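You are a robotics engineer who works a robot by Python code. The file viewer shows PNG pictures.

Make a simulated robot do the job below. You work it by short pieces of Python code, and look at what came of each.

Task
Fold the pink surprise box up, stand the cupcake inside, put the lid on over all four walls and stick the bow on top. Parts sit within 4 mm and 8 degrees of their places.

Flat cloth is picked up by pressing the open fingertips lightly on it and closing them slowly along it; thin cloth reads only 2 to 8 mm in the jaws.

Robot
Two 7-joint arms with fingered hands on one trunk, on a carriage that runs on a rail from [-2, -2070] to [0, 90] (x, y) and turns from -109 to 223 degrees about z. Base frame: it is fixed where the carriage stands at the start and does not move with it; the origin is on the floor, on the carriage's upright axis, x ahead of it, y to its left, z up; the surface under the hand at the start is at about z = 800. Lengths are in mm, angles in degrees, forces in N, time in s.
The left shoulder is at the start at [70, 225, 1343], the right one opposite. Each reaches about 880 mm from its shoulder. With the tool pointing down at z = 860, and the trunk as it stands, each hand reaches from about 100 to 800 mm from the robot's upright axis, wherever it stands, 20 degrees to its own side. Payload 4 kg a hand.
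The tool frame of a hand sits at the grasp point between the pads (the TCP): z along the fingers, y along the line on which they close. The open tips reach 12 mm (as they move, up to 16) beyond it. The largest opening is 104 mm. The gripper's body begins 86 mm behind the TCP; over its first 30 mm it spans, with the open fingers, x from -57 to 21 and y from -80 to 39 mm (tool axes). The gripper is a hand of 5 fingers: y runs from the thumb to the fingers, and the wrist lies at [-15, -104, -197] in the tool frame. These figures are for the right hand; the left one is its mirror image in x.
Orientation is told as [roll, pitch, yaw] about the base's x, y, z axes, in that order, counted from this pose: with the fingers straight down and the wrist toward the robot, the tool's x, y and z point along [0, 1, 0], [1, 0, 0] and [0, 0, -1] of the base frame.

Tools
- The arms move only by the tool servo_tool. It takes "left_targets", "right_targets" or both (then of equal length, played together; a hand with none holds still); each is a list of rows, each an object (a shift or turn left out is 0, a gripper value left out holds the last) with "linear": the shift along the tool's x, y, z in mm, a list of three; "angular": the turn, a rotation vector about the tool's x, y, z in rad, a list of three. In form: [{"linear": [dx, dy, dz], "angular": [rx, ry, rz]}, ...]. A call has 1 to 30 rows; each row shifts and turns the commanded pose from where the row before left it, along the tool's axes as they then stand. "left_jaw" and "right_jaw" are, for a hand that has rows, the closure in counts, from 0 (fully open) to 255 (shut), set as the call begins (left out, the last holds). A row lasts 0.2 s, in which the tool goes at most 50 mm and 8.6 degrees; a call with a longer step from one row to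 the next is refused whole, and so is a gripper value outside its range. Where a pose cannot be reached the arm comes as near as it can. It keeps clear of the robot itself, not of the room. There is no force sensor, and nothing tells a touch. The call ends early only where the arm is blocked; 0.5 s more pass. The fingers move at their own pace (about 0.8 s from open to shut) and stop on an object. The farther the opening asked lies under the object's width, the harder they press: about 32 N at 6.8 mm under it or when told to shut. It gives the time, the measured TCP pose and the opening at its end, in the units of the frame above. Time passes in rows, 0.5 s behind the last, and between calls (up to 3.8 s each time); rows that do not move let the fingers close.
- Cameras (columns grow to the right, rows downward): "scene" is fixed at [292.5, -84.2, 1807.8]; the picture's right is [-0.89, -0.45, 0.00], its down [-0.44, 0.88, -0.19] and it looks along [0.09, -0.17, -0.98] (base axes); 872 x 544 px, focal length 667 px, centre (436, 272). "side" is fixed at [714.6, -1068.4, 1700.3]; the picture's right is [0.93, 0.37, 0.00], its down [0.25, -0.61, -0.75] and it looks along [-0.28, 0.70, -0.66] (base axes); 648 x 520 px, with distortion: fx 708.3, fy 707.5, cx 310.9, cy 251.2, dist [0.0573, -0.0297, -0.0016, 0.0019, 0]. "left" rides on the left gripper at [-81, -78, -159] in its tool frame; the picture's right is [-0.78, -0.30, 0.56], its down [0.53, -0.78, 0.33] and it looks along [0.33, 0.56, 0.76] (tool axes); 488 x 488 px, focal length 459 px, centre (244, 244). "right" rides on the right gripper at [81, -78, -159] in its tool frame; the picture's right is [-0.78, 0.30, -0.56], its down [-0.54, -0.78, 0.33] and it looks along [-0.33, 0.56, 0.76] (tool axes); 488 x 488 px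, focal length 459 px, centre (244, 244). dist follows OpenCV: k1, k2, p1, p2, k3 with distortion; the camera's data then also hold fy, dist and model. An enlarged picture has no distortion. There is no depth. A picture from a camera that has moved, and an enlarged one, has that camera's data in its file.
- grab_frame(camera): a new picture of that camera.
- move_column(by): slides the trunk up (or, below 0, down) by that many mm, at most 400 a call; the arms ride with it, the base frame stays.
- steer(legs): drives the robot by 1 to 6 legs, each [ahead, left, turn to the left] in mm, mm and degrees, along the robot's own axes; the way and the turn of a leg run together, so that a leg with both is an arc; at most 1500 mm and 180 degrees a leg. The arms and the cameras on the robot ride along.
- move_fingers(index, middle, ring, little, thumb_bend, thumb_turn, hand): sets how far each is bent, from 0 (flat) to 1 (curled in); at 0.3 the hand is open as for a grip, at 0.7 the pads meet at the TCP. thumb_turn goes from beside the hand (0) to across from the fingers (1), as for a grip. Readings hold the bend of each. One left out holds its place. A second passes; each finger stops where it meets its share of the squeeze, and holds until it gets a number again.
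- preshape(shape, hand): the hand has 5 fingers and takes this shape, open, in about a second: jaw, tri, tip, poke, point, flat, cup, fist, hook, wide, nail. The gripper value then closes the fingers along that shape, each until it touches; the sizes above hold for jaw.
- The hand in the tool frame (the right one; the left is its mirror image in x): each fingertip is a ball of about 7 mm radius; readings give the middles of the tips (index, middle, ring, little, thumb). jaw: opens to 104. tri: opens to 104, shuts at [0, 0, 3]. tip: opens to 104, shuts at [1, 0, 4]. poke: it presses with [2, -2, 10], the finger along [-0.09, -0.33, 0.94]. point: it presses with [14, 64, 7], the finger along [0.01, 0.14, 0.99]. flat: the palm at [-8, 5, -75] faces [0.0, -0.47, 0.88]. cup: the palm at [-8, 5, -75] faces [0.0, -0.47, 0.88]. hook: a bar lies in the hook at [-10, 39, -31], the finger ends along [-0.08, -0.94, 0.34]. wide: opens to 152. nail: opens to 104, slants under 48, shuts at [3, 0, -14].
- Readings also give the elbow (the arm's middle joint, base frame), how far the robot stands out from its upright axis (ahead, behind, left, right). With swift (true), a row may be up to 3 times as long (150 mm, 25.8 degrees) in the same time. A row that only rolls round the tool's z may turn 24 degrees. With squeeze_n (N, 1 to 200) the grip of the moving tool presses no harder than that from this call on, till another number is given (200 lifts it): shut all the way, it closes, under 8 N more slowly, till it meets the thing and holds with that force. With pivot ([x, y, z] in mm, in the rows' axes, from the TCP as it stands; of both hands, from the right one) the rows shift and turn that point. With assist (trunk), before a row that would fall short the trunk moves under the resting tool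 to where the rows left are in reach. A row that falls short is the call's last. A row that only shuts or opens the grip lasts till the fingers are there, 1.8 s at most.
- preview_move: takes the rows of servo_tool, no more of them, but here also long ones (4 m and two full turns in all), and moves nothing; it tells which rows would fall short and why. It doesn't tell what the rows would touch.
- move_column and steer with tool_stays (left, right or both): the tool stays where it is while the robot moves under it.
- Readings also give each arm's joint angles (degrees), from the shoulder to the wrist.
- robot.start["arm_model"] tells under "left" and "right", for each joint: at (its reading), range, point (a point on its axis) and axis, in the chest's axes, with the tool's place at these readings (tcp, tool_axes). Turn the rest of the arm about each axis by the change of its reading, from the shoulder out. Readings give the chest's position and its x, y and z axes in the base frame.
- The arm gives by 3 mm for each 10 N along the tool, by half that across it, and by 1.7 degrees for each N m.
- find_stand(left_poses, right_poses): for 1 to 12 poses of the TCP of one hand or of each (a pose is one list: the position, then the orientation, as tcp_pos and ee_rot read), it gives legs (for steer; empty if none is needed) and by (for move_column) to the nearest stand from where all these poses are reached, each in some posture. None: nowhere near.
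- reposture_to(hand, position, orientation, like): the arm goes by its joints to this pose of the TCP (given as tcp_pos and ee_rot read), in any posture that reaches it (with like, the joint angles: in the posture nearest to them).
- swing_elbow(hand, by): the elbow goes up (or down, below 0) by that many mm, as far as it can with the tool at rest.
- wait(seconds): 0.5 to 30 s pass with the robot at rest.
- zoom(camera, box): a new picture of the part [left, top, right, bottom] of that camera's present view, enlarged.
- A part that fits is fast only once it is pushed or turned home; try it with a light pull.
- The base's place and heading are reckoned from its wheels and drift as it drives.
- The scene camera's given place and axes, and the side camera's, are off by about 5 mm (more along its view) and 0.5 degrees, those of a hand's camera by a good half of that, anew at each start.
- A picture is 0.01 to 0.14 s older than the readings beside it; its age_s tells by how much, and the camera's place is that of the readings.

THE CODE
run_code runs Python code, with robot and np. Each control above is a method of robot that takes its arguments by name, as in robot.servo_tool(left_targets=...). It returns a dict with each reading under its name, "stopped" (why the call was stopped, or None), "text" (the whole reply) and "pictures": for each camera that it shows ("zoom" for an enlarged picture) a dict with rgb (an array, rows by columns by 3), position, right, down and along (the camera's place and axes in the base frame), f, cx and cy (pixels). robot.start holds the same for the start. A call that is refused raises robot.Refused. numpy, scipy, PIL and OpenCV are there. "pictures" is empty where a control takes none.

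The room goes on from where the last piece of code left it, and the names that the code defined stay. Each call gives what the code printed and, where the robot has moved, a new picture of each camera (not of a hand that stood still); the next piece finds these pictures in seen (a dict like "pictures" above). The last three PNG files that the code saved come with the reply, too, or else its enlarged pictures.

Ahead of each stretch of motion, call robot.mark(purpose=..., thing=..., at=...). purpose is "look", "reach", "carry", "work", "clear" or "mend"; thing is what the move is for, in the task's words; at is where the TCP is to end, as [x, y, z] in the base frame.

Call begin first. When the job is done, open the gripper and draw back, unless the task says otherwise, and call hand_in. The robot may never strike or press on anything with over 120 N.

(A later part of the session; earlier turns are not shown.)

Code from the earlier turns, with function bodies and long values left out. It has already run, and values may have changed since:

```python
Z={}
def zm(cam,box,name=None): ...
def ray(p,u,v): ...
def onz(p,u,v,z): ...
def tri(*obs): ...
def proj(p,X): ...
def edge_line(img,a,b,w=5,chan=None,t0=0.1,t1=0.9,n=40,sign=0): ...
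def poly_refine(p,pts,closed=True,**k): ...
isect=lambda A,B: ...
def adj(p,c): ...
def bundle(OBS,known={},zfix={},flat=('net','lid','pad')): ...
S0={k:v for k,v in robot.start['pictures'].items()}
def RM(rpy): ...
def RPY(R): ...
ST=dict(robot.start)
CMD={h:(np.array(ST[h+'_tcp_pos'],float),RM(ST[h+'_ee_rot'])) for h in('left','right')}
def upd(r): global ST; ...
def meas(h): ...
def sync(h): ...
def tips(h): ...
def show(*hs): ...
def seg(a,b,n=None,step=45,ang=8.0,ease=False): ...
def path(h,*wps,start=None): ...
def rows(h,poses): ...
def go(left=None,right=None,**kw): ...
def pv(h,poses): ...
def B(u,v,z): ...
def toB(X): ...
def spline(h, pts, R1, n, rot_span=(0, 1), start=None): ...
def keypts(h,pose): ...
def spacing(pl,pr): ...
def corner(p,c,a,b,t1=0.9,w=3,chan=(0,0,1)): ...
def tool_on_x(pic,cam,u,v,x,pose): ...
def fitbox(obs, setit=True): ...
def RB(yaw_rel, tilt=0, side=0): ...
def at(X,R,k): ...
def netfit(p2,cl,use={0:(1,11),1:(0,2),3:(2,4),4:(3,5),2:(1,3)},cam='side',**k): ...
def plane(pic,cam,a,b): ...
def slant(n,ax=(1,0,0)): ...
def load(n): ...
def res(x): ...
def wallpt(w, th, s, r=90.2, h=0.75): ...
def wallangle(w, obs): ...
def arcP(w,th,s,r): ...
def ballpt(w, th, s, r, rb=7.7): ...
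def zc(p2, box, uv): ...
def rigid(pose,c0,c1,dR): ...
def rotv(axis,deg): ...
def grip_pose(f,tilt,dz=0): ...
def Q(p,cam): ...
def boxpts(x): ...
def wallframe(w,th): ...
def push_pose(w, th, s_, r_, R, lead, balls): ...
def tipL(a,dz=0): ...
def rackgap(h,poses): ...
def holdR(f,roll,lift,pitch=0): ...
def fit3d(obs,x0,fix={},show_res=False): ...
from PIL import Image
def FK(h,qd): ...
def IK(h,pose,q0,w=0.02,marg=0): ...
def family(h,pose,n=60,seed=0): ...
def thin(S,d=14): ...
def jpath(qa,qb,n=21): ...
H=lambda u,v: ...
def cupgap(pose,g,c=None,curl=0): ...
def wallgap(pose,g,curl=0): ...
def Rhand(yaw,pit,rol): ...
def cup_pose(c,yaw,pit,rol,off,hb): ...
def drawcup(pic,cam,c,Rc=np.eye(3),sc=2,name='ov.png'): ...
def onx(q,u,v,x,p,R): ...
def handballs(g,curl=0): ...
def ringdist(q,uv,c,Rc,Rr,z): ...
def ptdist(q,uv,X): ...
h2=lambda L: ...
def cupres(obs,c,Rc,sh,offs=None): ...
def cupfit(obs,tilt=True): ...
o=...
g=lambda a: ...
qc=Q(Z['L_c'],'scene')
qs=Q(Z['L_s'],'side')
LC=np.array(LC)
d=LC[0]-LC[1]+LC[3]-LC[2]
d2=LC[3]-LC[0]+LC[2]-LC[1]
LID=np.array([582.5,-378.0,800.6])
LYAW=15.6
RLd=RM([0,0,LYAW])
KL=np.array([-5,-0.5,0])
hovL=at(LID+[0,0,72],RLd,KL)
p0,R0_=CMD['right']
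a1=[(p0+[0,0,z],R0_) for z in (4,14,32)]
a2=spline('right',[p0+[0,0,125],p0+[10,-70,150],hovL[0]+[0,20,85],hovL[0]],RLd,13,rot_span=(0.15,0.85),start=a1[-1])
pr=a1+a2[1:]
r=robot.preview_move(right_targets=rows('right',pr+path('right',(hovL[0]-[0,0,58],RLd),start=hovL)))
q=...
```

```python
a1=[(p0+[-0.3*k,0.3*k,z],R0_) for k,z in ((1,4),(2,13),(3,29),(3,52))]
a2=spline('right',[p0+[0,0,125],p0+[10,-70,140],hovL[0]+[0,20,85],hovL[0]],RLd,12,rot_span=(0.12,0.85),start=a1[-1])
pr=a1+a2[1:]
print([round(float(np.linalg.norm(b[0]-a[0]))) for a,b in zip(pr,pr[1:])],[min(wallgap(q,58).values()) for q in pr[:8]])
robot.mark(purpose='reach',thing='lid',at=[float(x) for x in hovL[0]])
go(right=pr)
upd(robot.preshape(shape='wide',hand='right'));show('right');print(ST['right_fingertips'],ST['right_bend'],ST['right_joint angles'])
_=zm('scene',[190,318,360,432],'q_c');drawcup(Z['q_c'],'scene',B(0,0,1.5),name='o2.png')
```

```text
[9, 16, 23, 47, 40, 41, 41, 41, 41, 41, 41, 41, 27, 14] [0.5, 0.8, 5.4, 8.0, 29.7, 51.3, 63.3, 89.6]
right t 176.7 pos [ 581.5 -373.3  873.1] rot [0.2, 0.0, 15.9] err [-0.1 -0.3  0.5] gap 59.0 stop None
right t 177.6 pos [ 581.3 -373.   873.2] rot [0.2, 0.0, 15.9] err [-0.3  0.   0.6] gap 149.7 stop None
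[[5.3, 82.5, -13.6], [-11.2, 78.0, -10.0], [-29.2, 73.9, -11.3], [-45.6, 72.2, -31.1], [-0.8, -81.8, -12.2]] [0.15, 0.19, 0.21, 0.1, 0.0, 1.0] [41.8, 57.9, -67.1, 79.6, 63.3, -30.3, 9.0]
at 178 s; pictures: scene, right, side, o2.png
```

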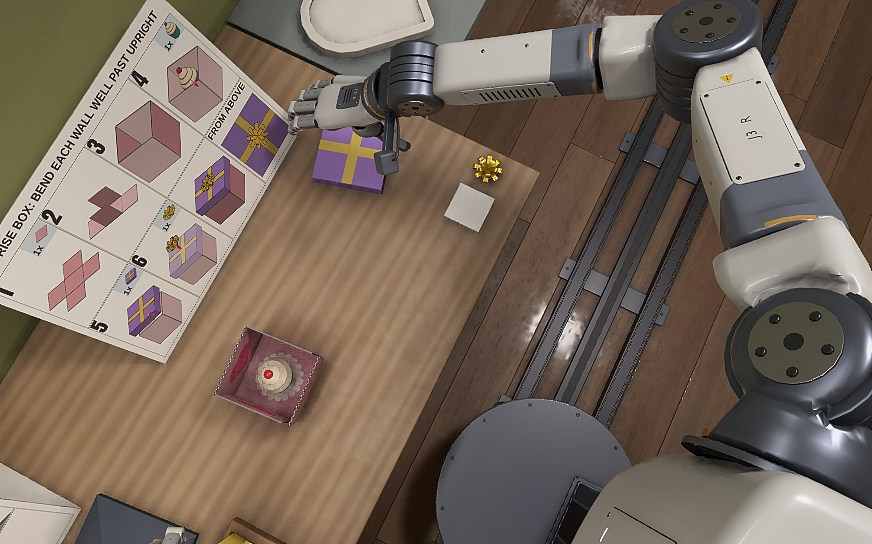

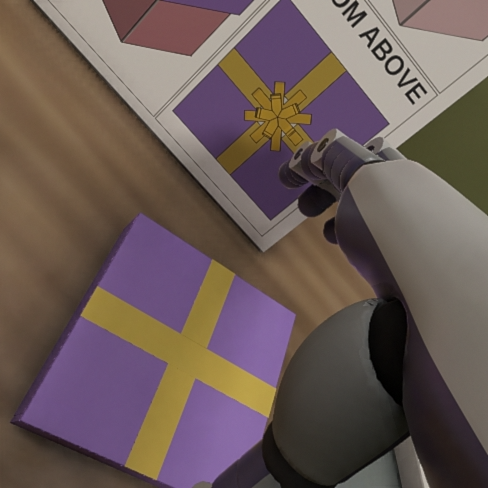

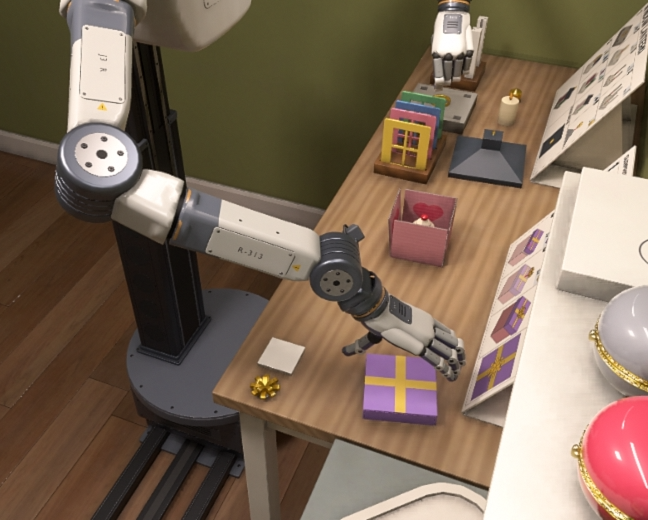

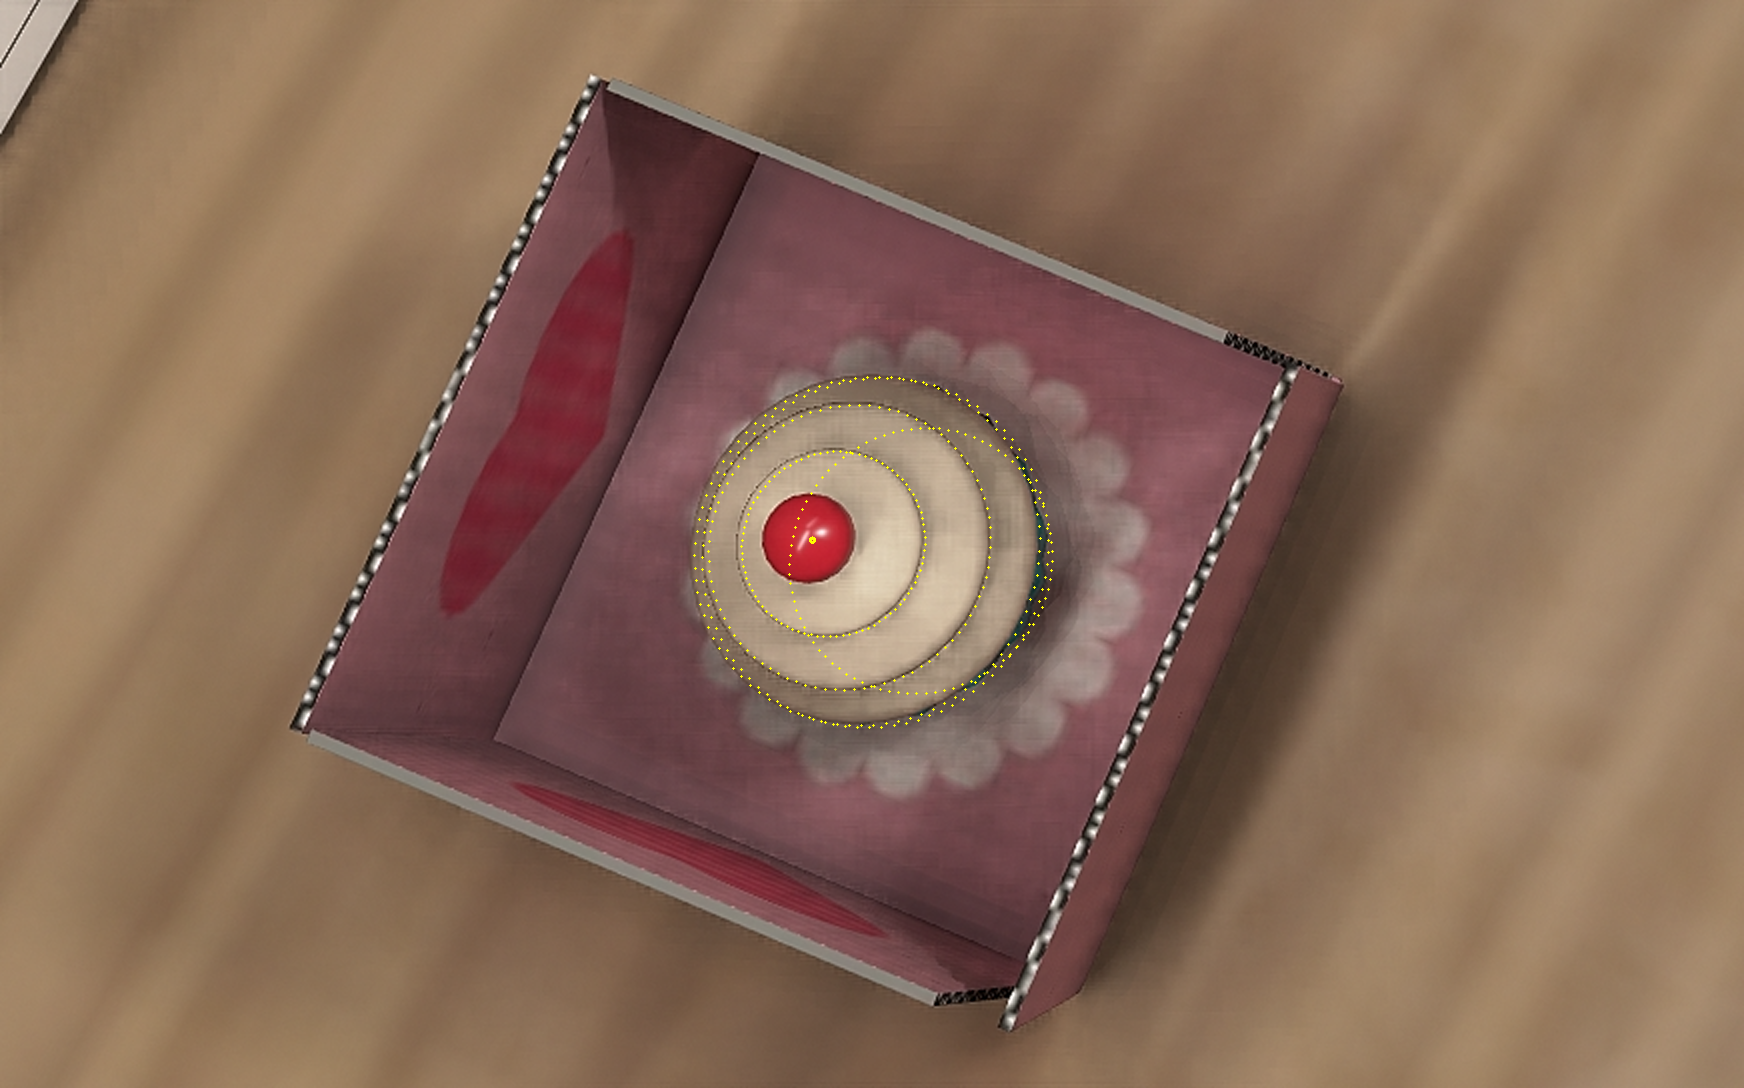

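```python
_=zm('right',[200,40,360,200],'sheet_top');Image.fromarray(Z['sheet_top']['rgb']).resize((976,976)).save('o1.png')
q=Q(seen['right'],'right')
for uv in ((141,213),(295,314),(22,421)): print(onz(q,*uv,825.1).round(1))
print(LC.round(1))
```

```text
[ 620.6 -310.5  825.1]
[ 649.8 -414.8  825.1]
[ 515.2 -340.2  825.1]
[[ 649.9 -415.9  825.2]
 [ 544.5 -445.5  824.9]
 [ 514.9 -340.   825.1]
 [ 620.5 -310.6  825.3]]
at 178 s; pictures: o1.png
```

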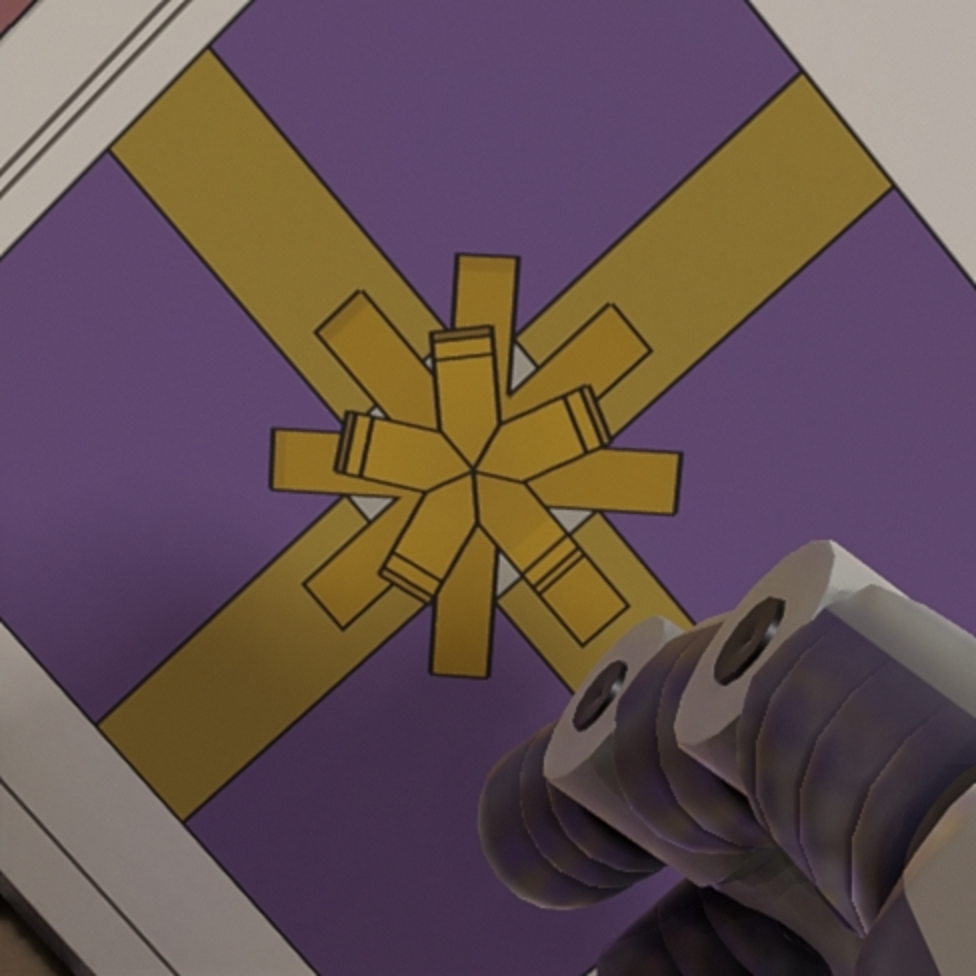

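```python
GLd=at(LID+[0,0,14.8],RLd,KL)
robot.mark(purpose='reach',thing='lid',at=[float(x) for x in GLd[0]])
go(right=path('right',(GLd[0],RLd,dict(n=5,ease=True))),right_jaw=38)
print(ST['right_fingertips'],ST['right_bend']);print(((tips('right')-LID)@rotv([0,0,1],LYAW)).round(1))
_=zm('side',[335,320,475,432],'r_s');Image.fromarray(Z['r_s']['rgb']).resize((1296,1040)).save('o2.png')
```

```text
right t 179.2 pos [ 581.2 -372.1  816.2] rot [0.2, 0.0, 15.8] err [-0.4  0.9  0.8] gap 128.0 stop None
[[5.6, 71.0, -5.0], [-11.1, 72.1, -4.1], [-27.2, 71.9, -6.7], [-43.4, 69.5, -27.8], [-0.4, -70.7, -5.9]] [0.23, 0.23, 0.22, 0.14, 0.0, 1.0]
[[ 71.3  11.9  20.6]
 [ 72.5  -4.8  19.7]
 [ 72.3 -20.9  22.2]
 [ 70.  -37.2  43.2]
 [-70.4   5.4  21.5]]
at 179 s; pictures: scene, right, side, o2.png
```

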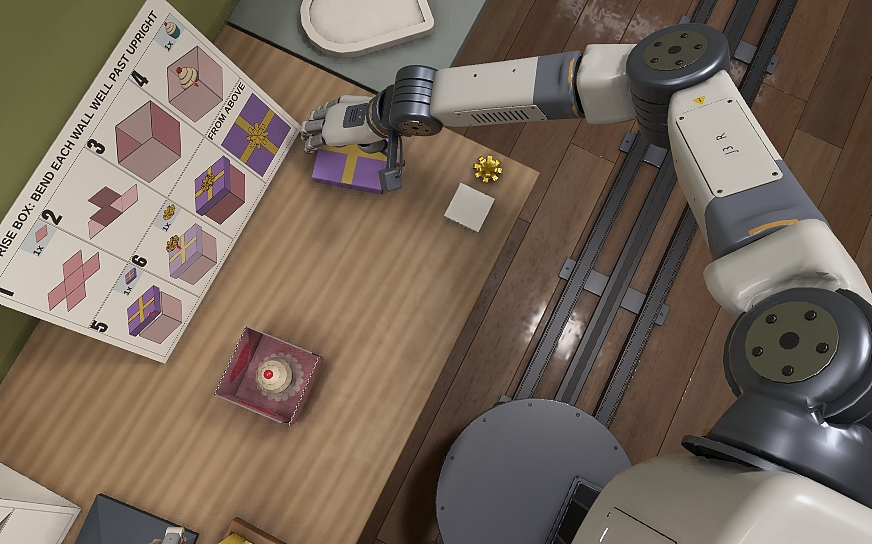

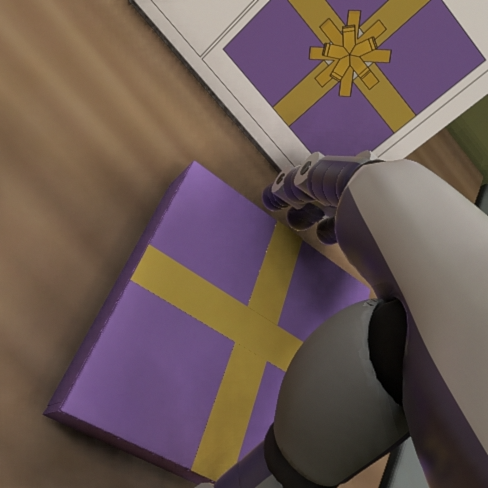

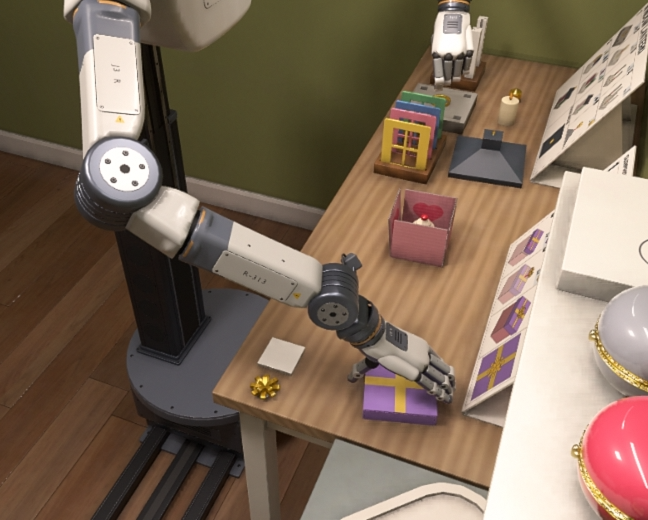

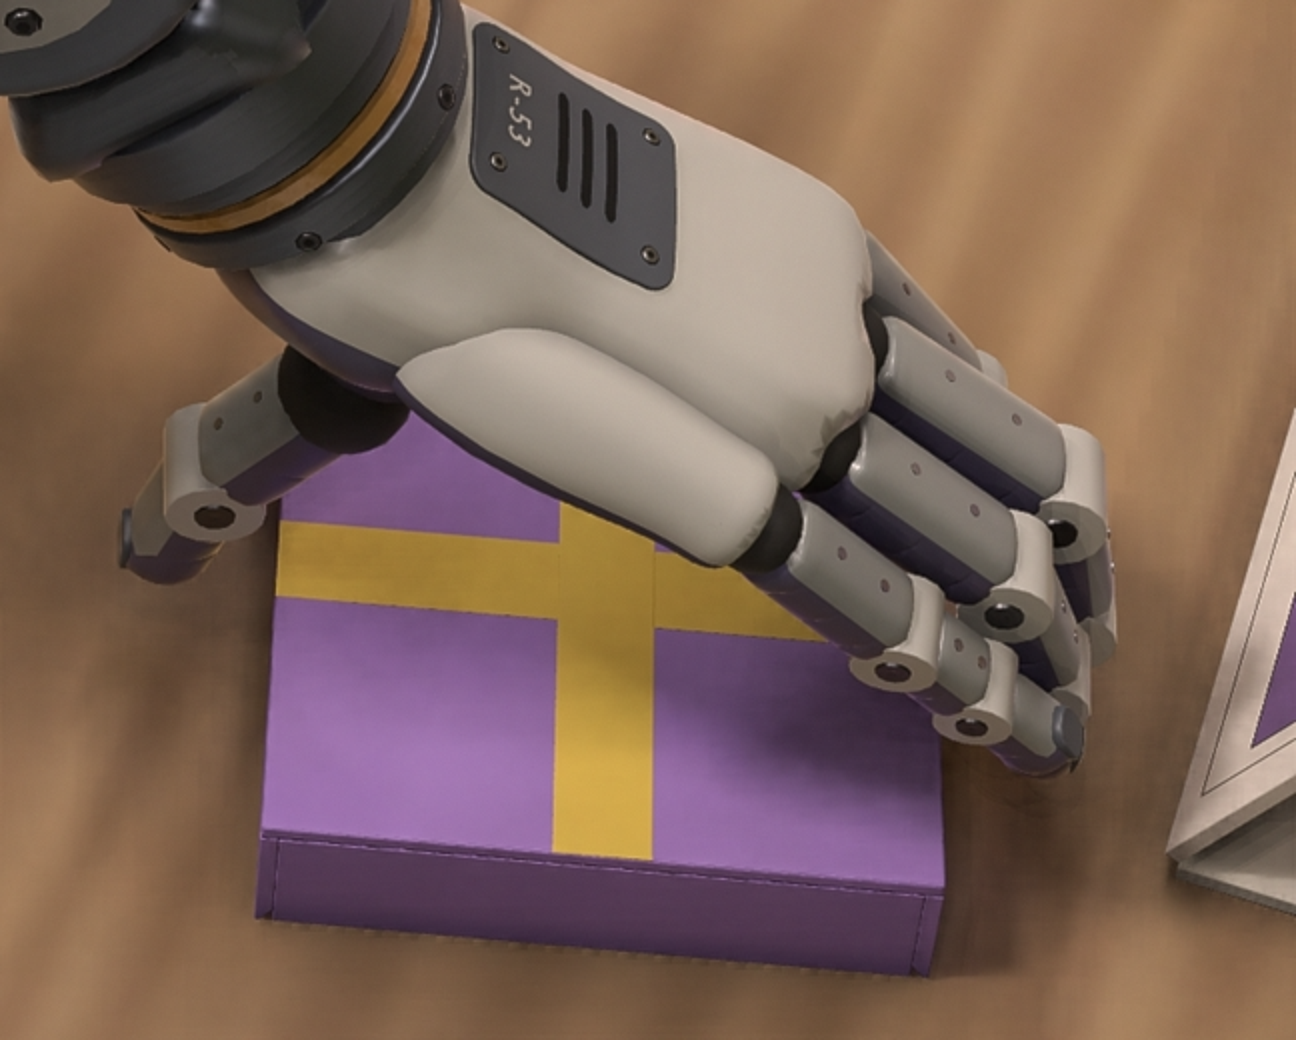

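```python
robot.mark(purpose='reach',thing='lid',at=[float(x) for x in GLd[0]])
e=CMD['right'][0]+[-0.3,0,-1.2]
go(right=[(e,RLd)]*3,right_jaw=88,squeeze_n=10)
print(ST['right_fingertips'],ST['right_bend']);print(((tips('right')-LID)@rotv([0,0,1],LYAW)).round(1))
_=zm('side',[335,320,475,432],'r_s2');Image.fromarray(Z['r_s2']['rgb']).resize((1296,1040)).save('o2.png')
```

```text
right t 180.3 pos [ 581.4 -372.3  816.6] rot [0.2, -0.1, 15.9] err [0.1 0.7 2.4] gap 107.0 stop None
[[5.9, 61.8, 1.3], [-11.8, 60.5, 2.7], [-26.9, 58.9, -0.1], [-43.5, 54.2, -17.8], [0.0, -64.2, -0.6]] [0.28, 0.3, 0.31, 0.34, 0.34, 0.97]
[[ 62.2  12.   14.8]
 [ 61.   -5.7  13.4]
 [ 59.5 -20.8  16.1]
 [ 54.9 -37.5  33.7]
 [-63.7   5.4  16.5]]
at 180 s; pictures: scene, right, side, o2.png
```

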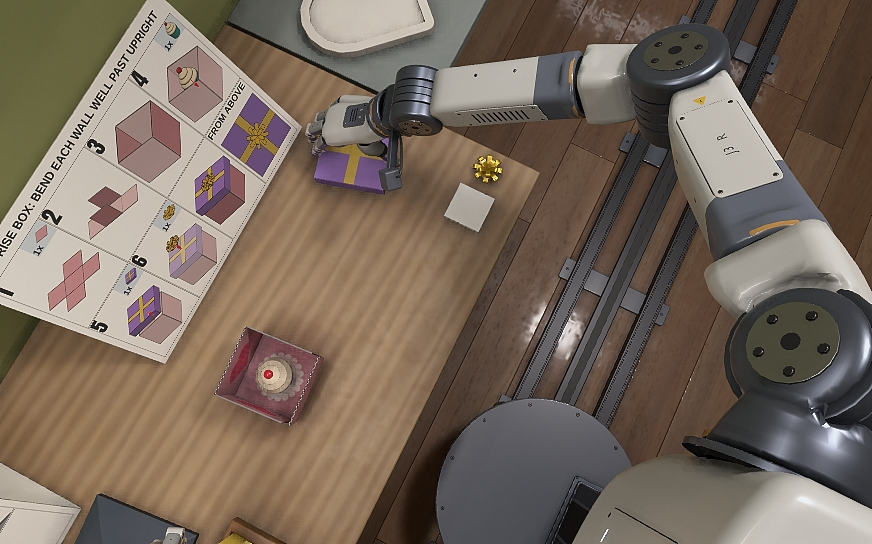

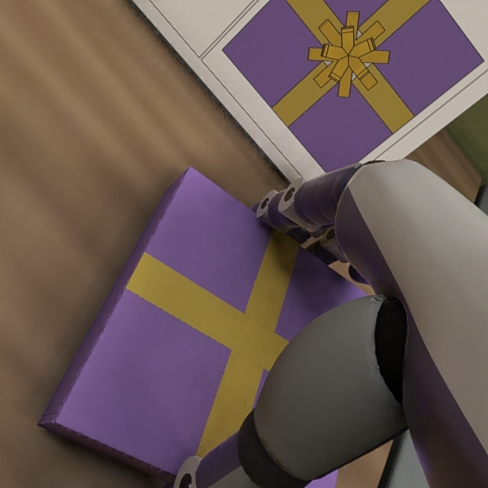

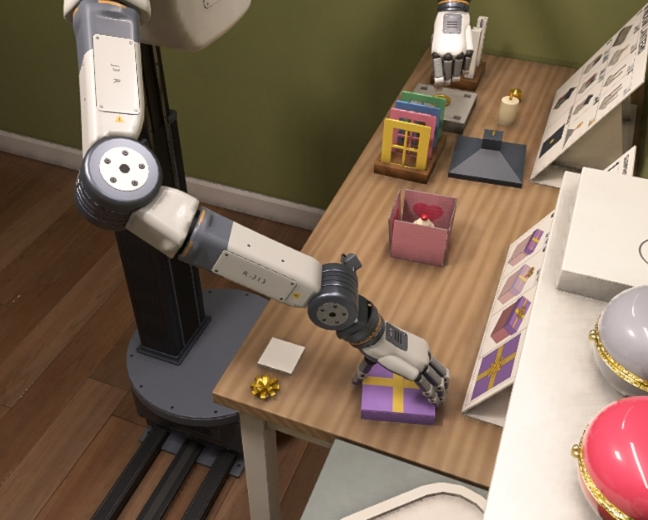

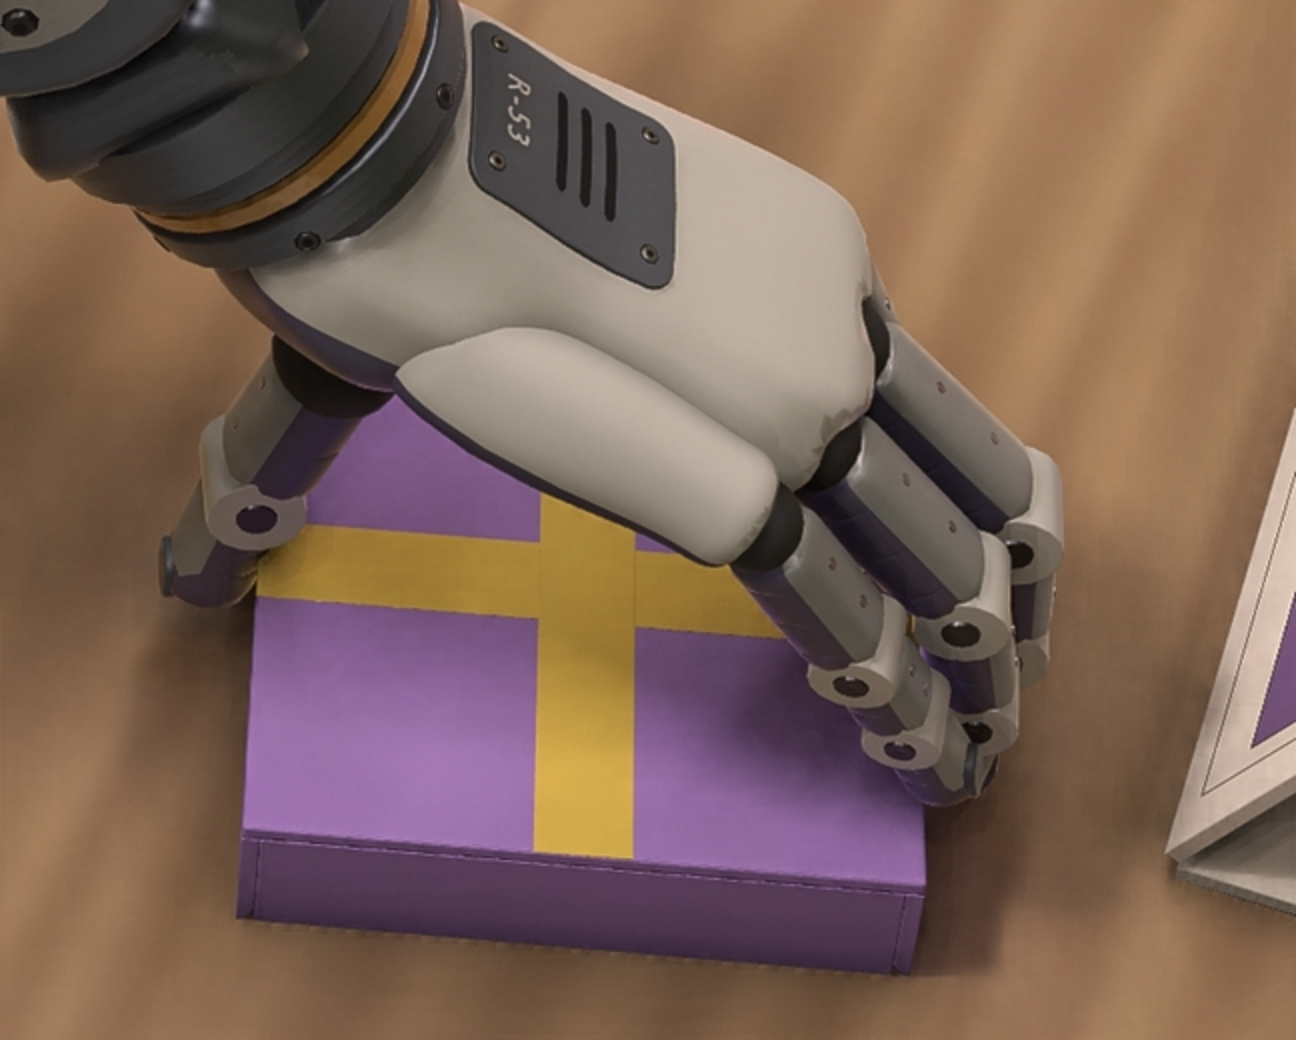

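```python
robot.mark(purpose='carry',thing='lid',at=[521,-15,883])
p0=CMD['right'][0]
go(right=[(p0+[0,0,z],RLd) for z in (4,11,19,25)])
print(ST['right_fingertips'],ST['right_bend'])
_=zm('side',[335,310,475,422],'r_s3');Image.fromarray(Z['r_s3']['rgb']).resize((1296,1040)).save('o2.png')
_=zm('scene',[280,95,430,189],'r_c3');Image.fromarray(Z['r_c3']['rgb']).resize((1744,1088)).save('o1.png')
Z['r_r3']=robot.grab_frame(camera='right')['pictures']['right'];Image.fromarray(Z['r_r3']['rgb']).resize((976,976)).save('o3.png')
```

```text
right t 181.7 pos [ 582.3 -373.   840.1] rot [0.2, 0.1, 15.9] err [1.  0.  0.9] gap 94.2 stop None
[[6.3, 50.6, 4.9], [-11.1, 53.4, 3.6], [-26.7, 56.8, -0.4], [-41.9, 51.4, -16.5], [0.0, -47.0, 5.3]] [0.35, 0.34, 0.33, 0.38, 0.34, 0.98]
at 182 s; pictures: scene, right, side, o2.png, o1.png, o3.png
```

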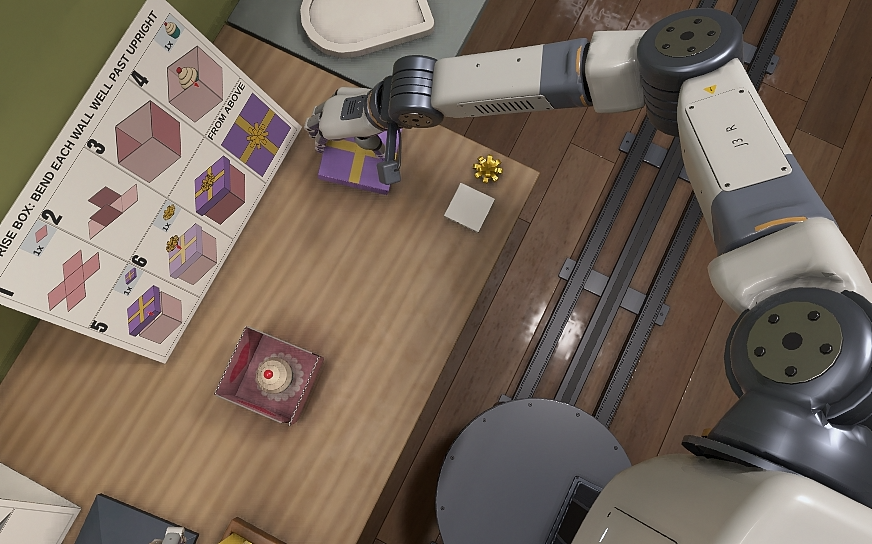

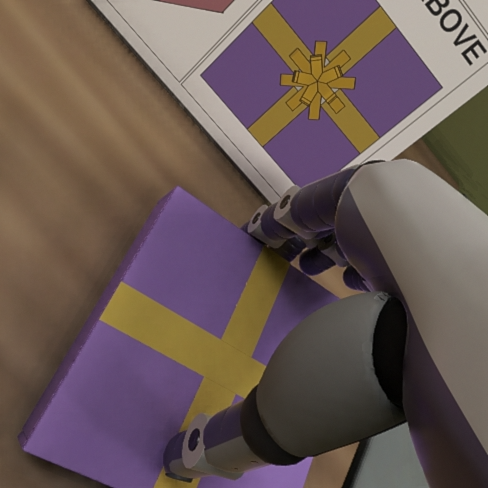

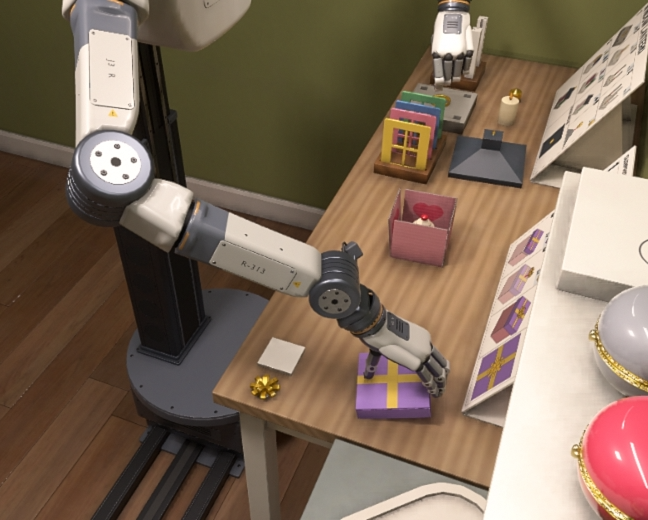

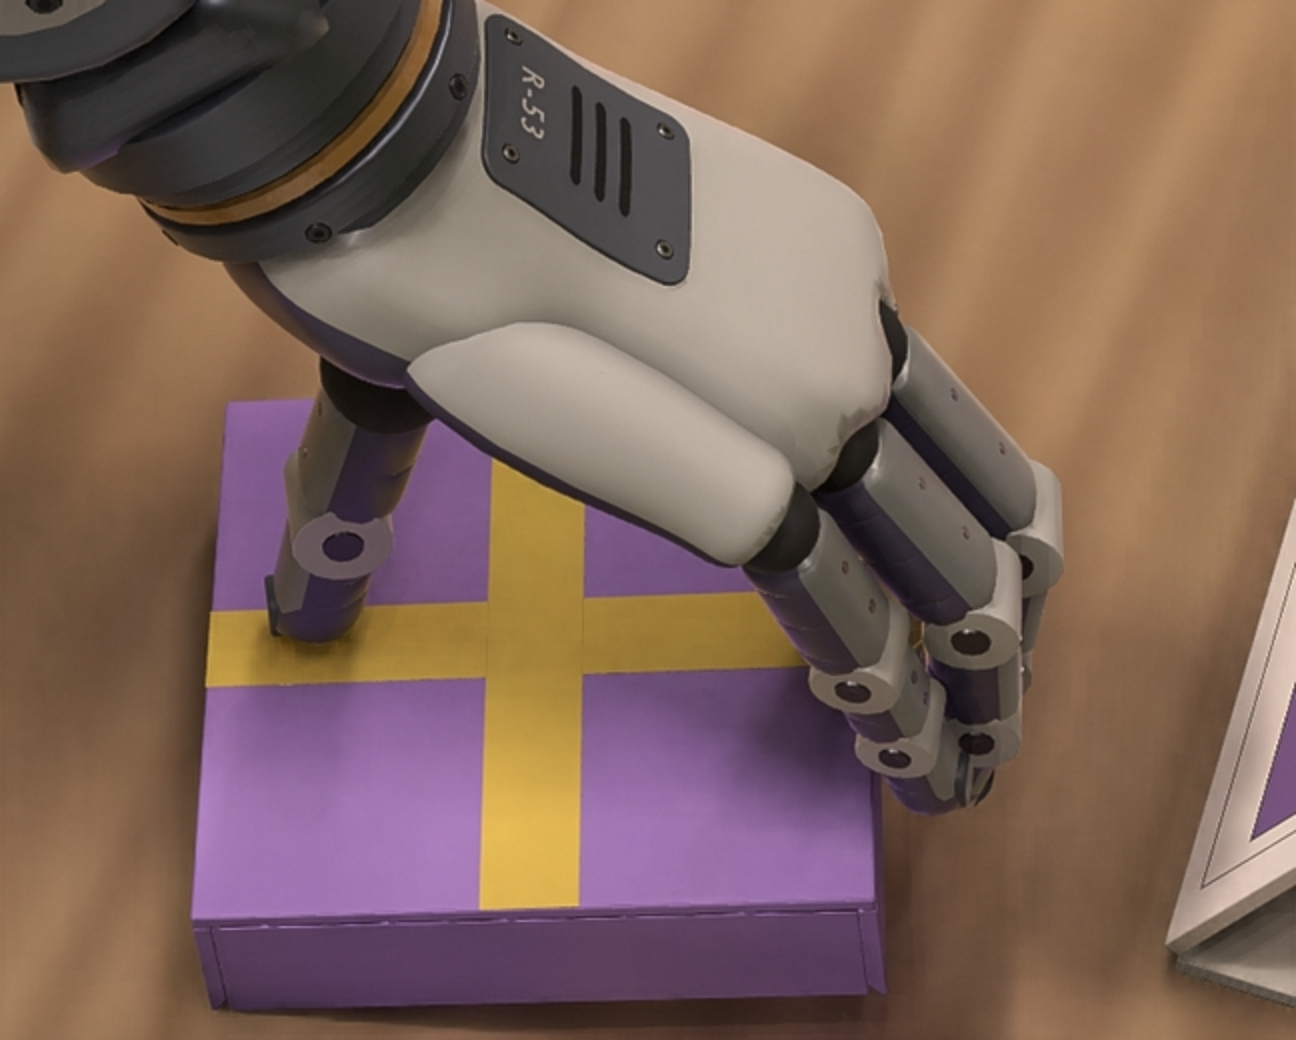

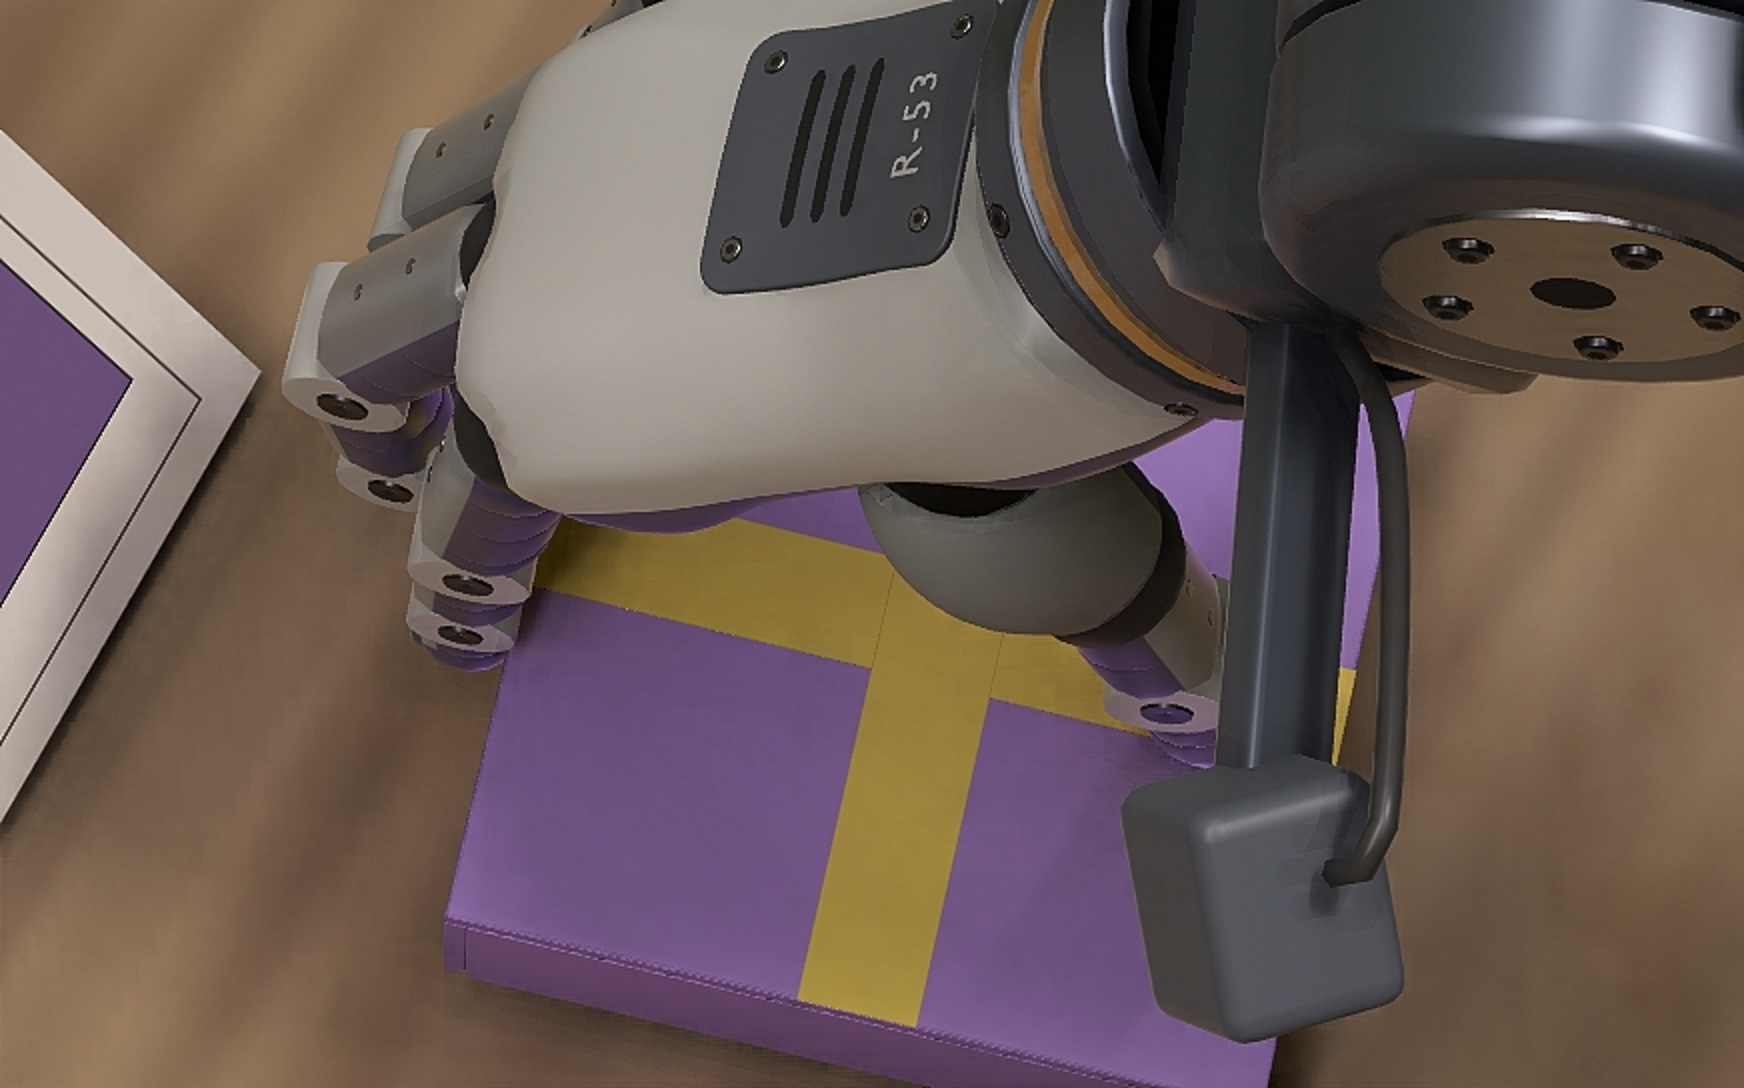

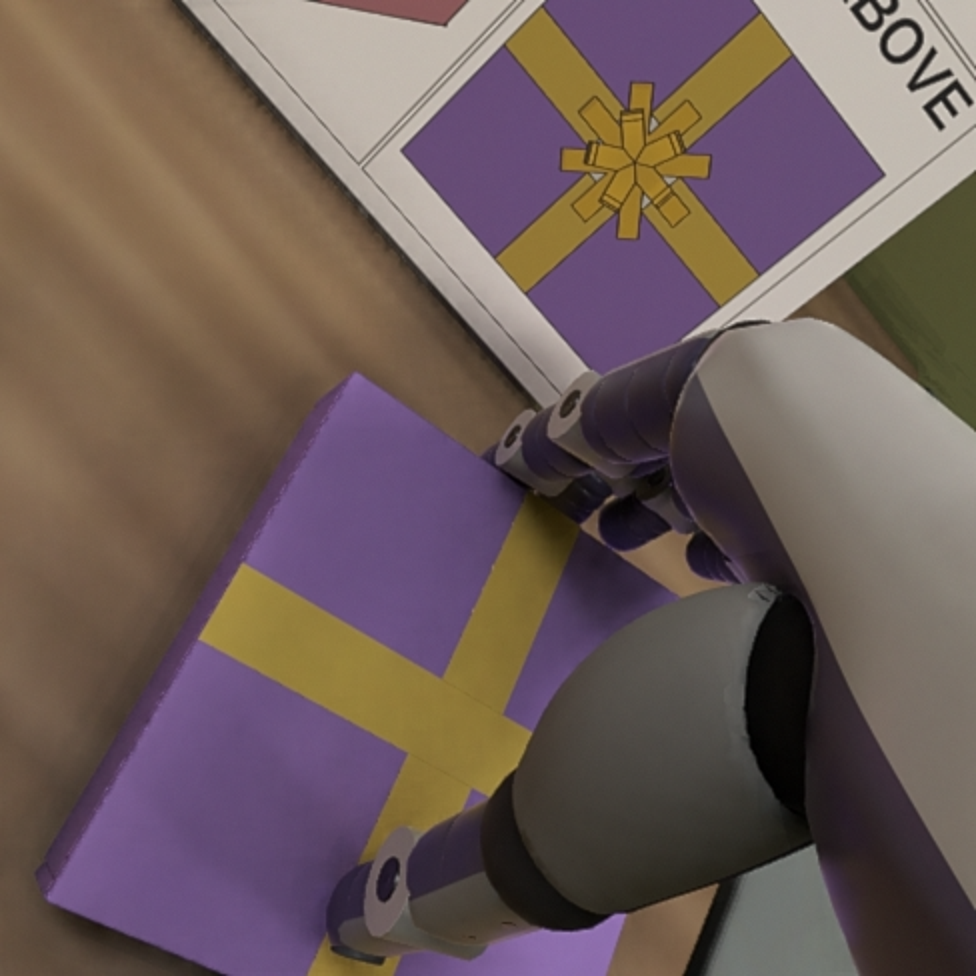

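```python
pa_,Ra_=np.array([581.4,-372.3,816.6]),RM([0.2,-0.1,15.9])
q=Q(Z['r_s2'],'side')
print('grip: thumb IP',onx(q,256/2,519/2,-9.5,pa_,Ra_),'tip',onx(q,205/2,566/2,0,pa_,Ra_),'MCP',onx(q,330/2,360/2,0,pa_,Ra_))
print(' middle PIP',onx(q,1015/2,552/2,-22,pa_,Ra_),'ring PIP',onx(q,961/2,634/2,-38,pa_,Ra_),'ring DIP',onx(q,975/2,731/2,-36,pa_,Ra_),'little PIP',onx(q,851/2,685/2,-52,pa_,Ra_),onx(q,899/2,749/2,-51,pa_,Ra_))
q=Q(Z['r_s'],'side');pb_=np.array([581.2,-372.1,816.2])
print('128: thumb IP',onx(q,214/2,516/2,-9.5,pb_,Ra_),'tip',onx(q,168/2,545/2,0,pb_,Ra_))
p,R=meas('right');qs=Q(Z['r_s3'],'side');qc=Q(Z['r_c3'],'scene');qr=Q(Z['r_r3'],'right')
for nm_,a,b in [('iPIP',(467,586),(570,403)),('iDIP',(460,635),(513,438)),('tIP',(1166,714),(388,878))]:
    X,e=tri((qc,a[0]/2,a[1]/2),(qr,b[0]/2,b[1]/2));print('now',nm_,(R.T@(X-p)).round(1),e)
print(onx(qs,343/2,545/2,-9.5,p,R))
X1=tri((qc,446/2,917/2),(qr,356/2,372/2));X2=tri((qs,227/2,402/2),(qr,50/2,900/2));print(X1,X2)
print(onz(qs,213/2,1008/2,800.8))
```

```text
grip: thumb IP [ -9.5 -59.5 -24.1] tip [  0.  -67.5   1.4] MCP [  0.  -49.2 -54.7]
 middle PIP [-22.   62.1 -46.3] ring PIP [-38.   53.2 -44.6] ring DIP [-36.   58.6 -17.4] little PIP [-52.   35.2 -47.4] [-51.   44.6 -30.8]
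128: thumb IP [ -9.5 -66.4 -24.1] tip [  0.  -73.8  -3.6]
now iPIP [ 16.7  38.8 -38.1] [0.1, 0.1]
now iDIP [ 13.9  44.9 -12.3] [0.0, 0.0]
now tIP [ 10.1 -48.9 -18.6] [0.4, 0.4]
[ -9.5 -46.9 -20.3]
(array([ 607. , -314.1,  846. ]), [0.2, 0.2]) (array([ 504.3, -344. ,  825.3]), [0.3, 0.3])
[ 537.9 -447.6  800.8]
at 182 s; pictures: none, as the robot has not moved
```

```python
print(S0.keys(), robot.start['right_fingertips'],robot.start['right_bend'],robot.start['right_shape'])
P0=robot.start['pictures']
Image.fromarray(P0['right']['rgb']).resize((976,976),Image.BICUBIC).save('o1.png')
Image.fromarray(P0['side']['rgb']).resize((1296,1040),Image.BICUBIC).save('o2.png')
print(robot.start['right_tcp_pos'],robot.start['right_ee_rot'])
```

```text
dict_keys(['scene', 'right', 'left', 'side']) [[5.7, 57.9, 3.3], [-10.4, 59.2, 3.5], [-28.3, 58.2, -0.1], [-42.8, 57.4, -19.3], [0.0, -59.3, 1.5]] [0.3, 0.3, 0.3, 0.3, 0.3, 0.97] jaw
[331.7, -385.7, 1083.6] [0.0, 0.1, 0.0]
at 182 s; pictures: o1.png, o2.png
```

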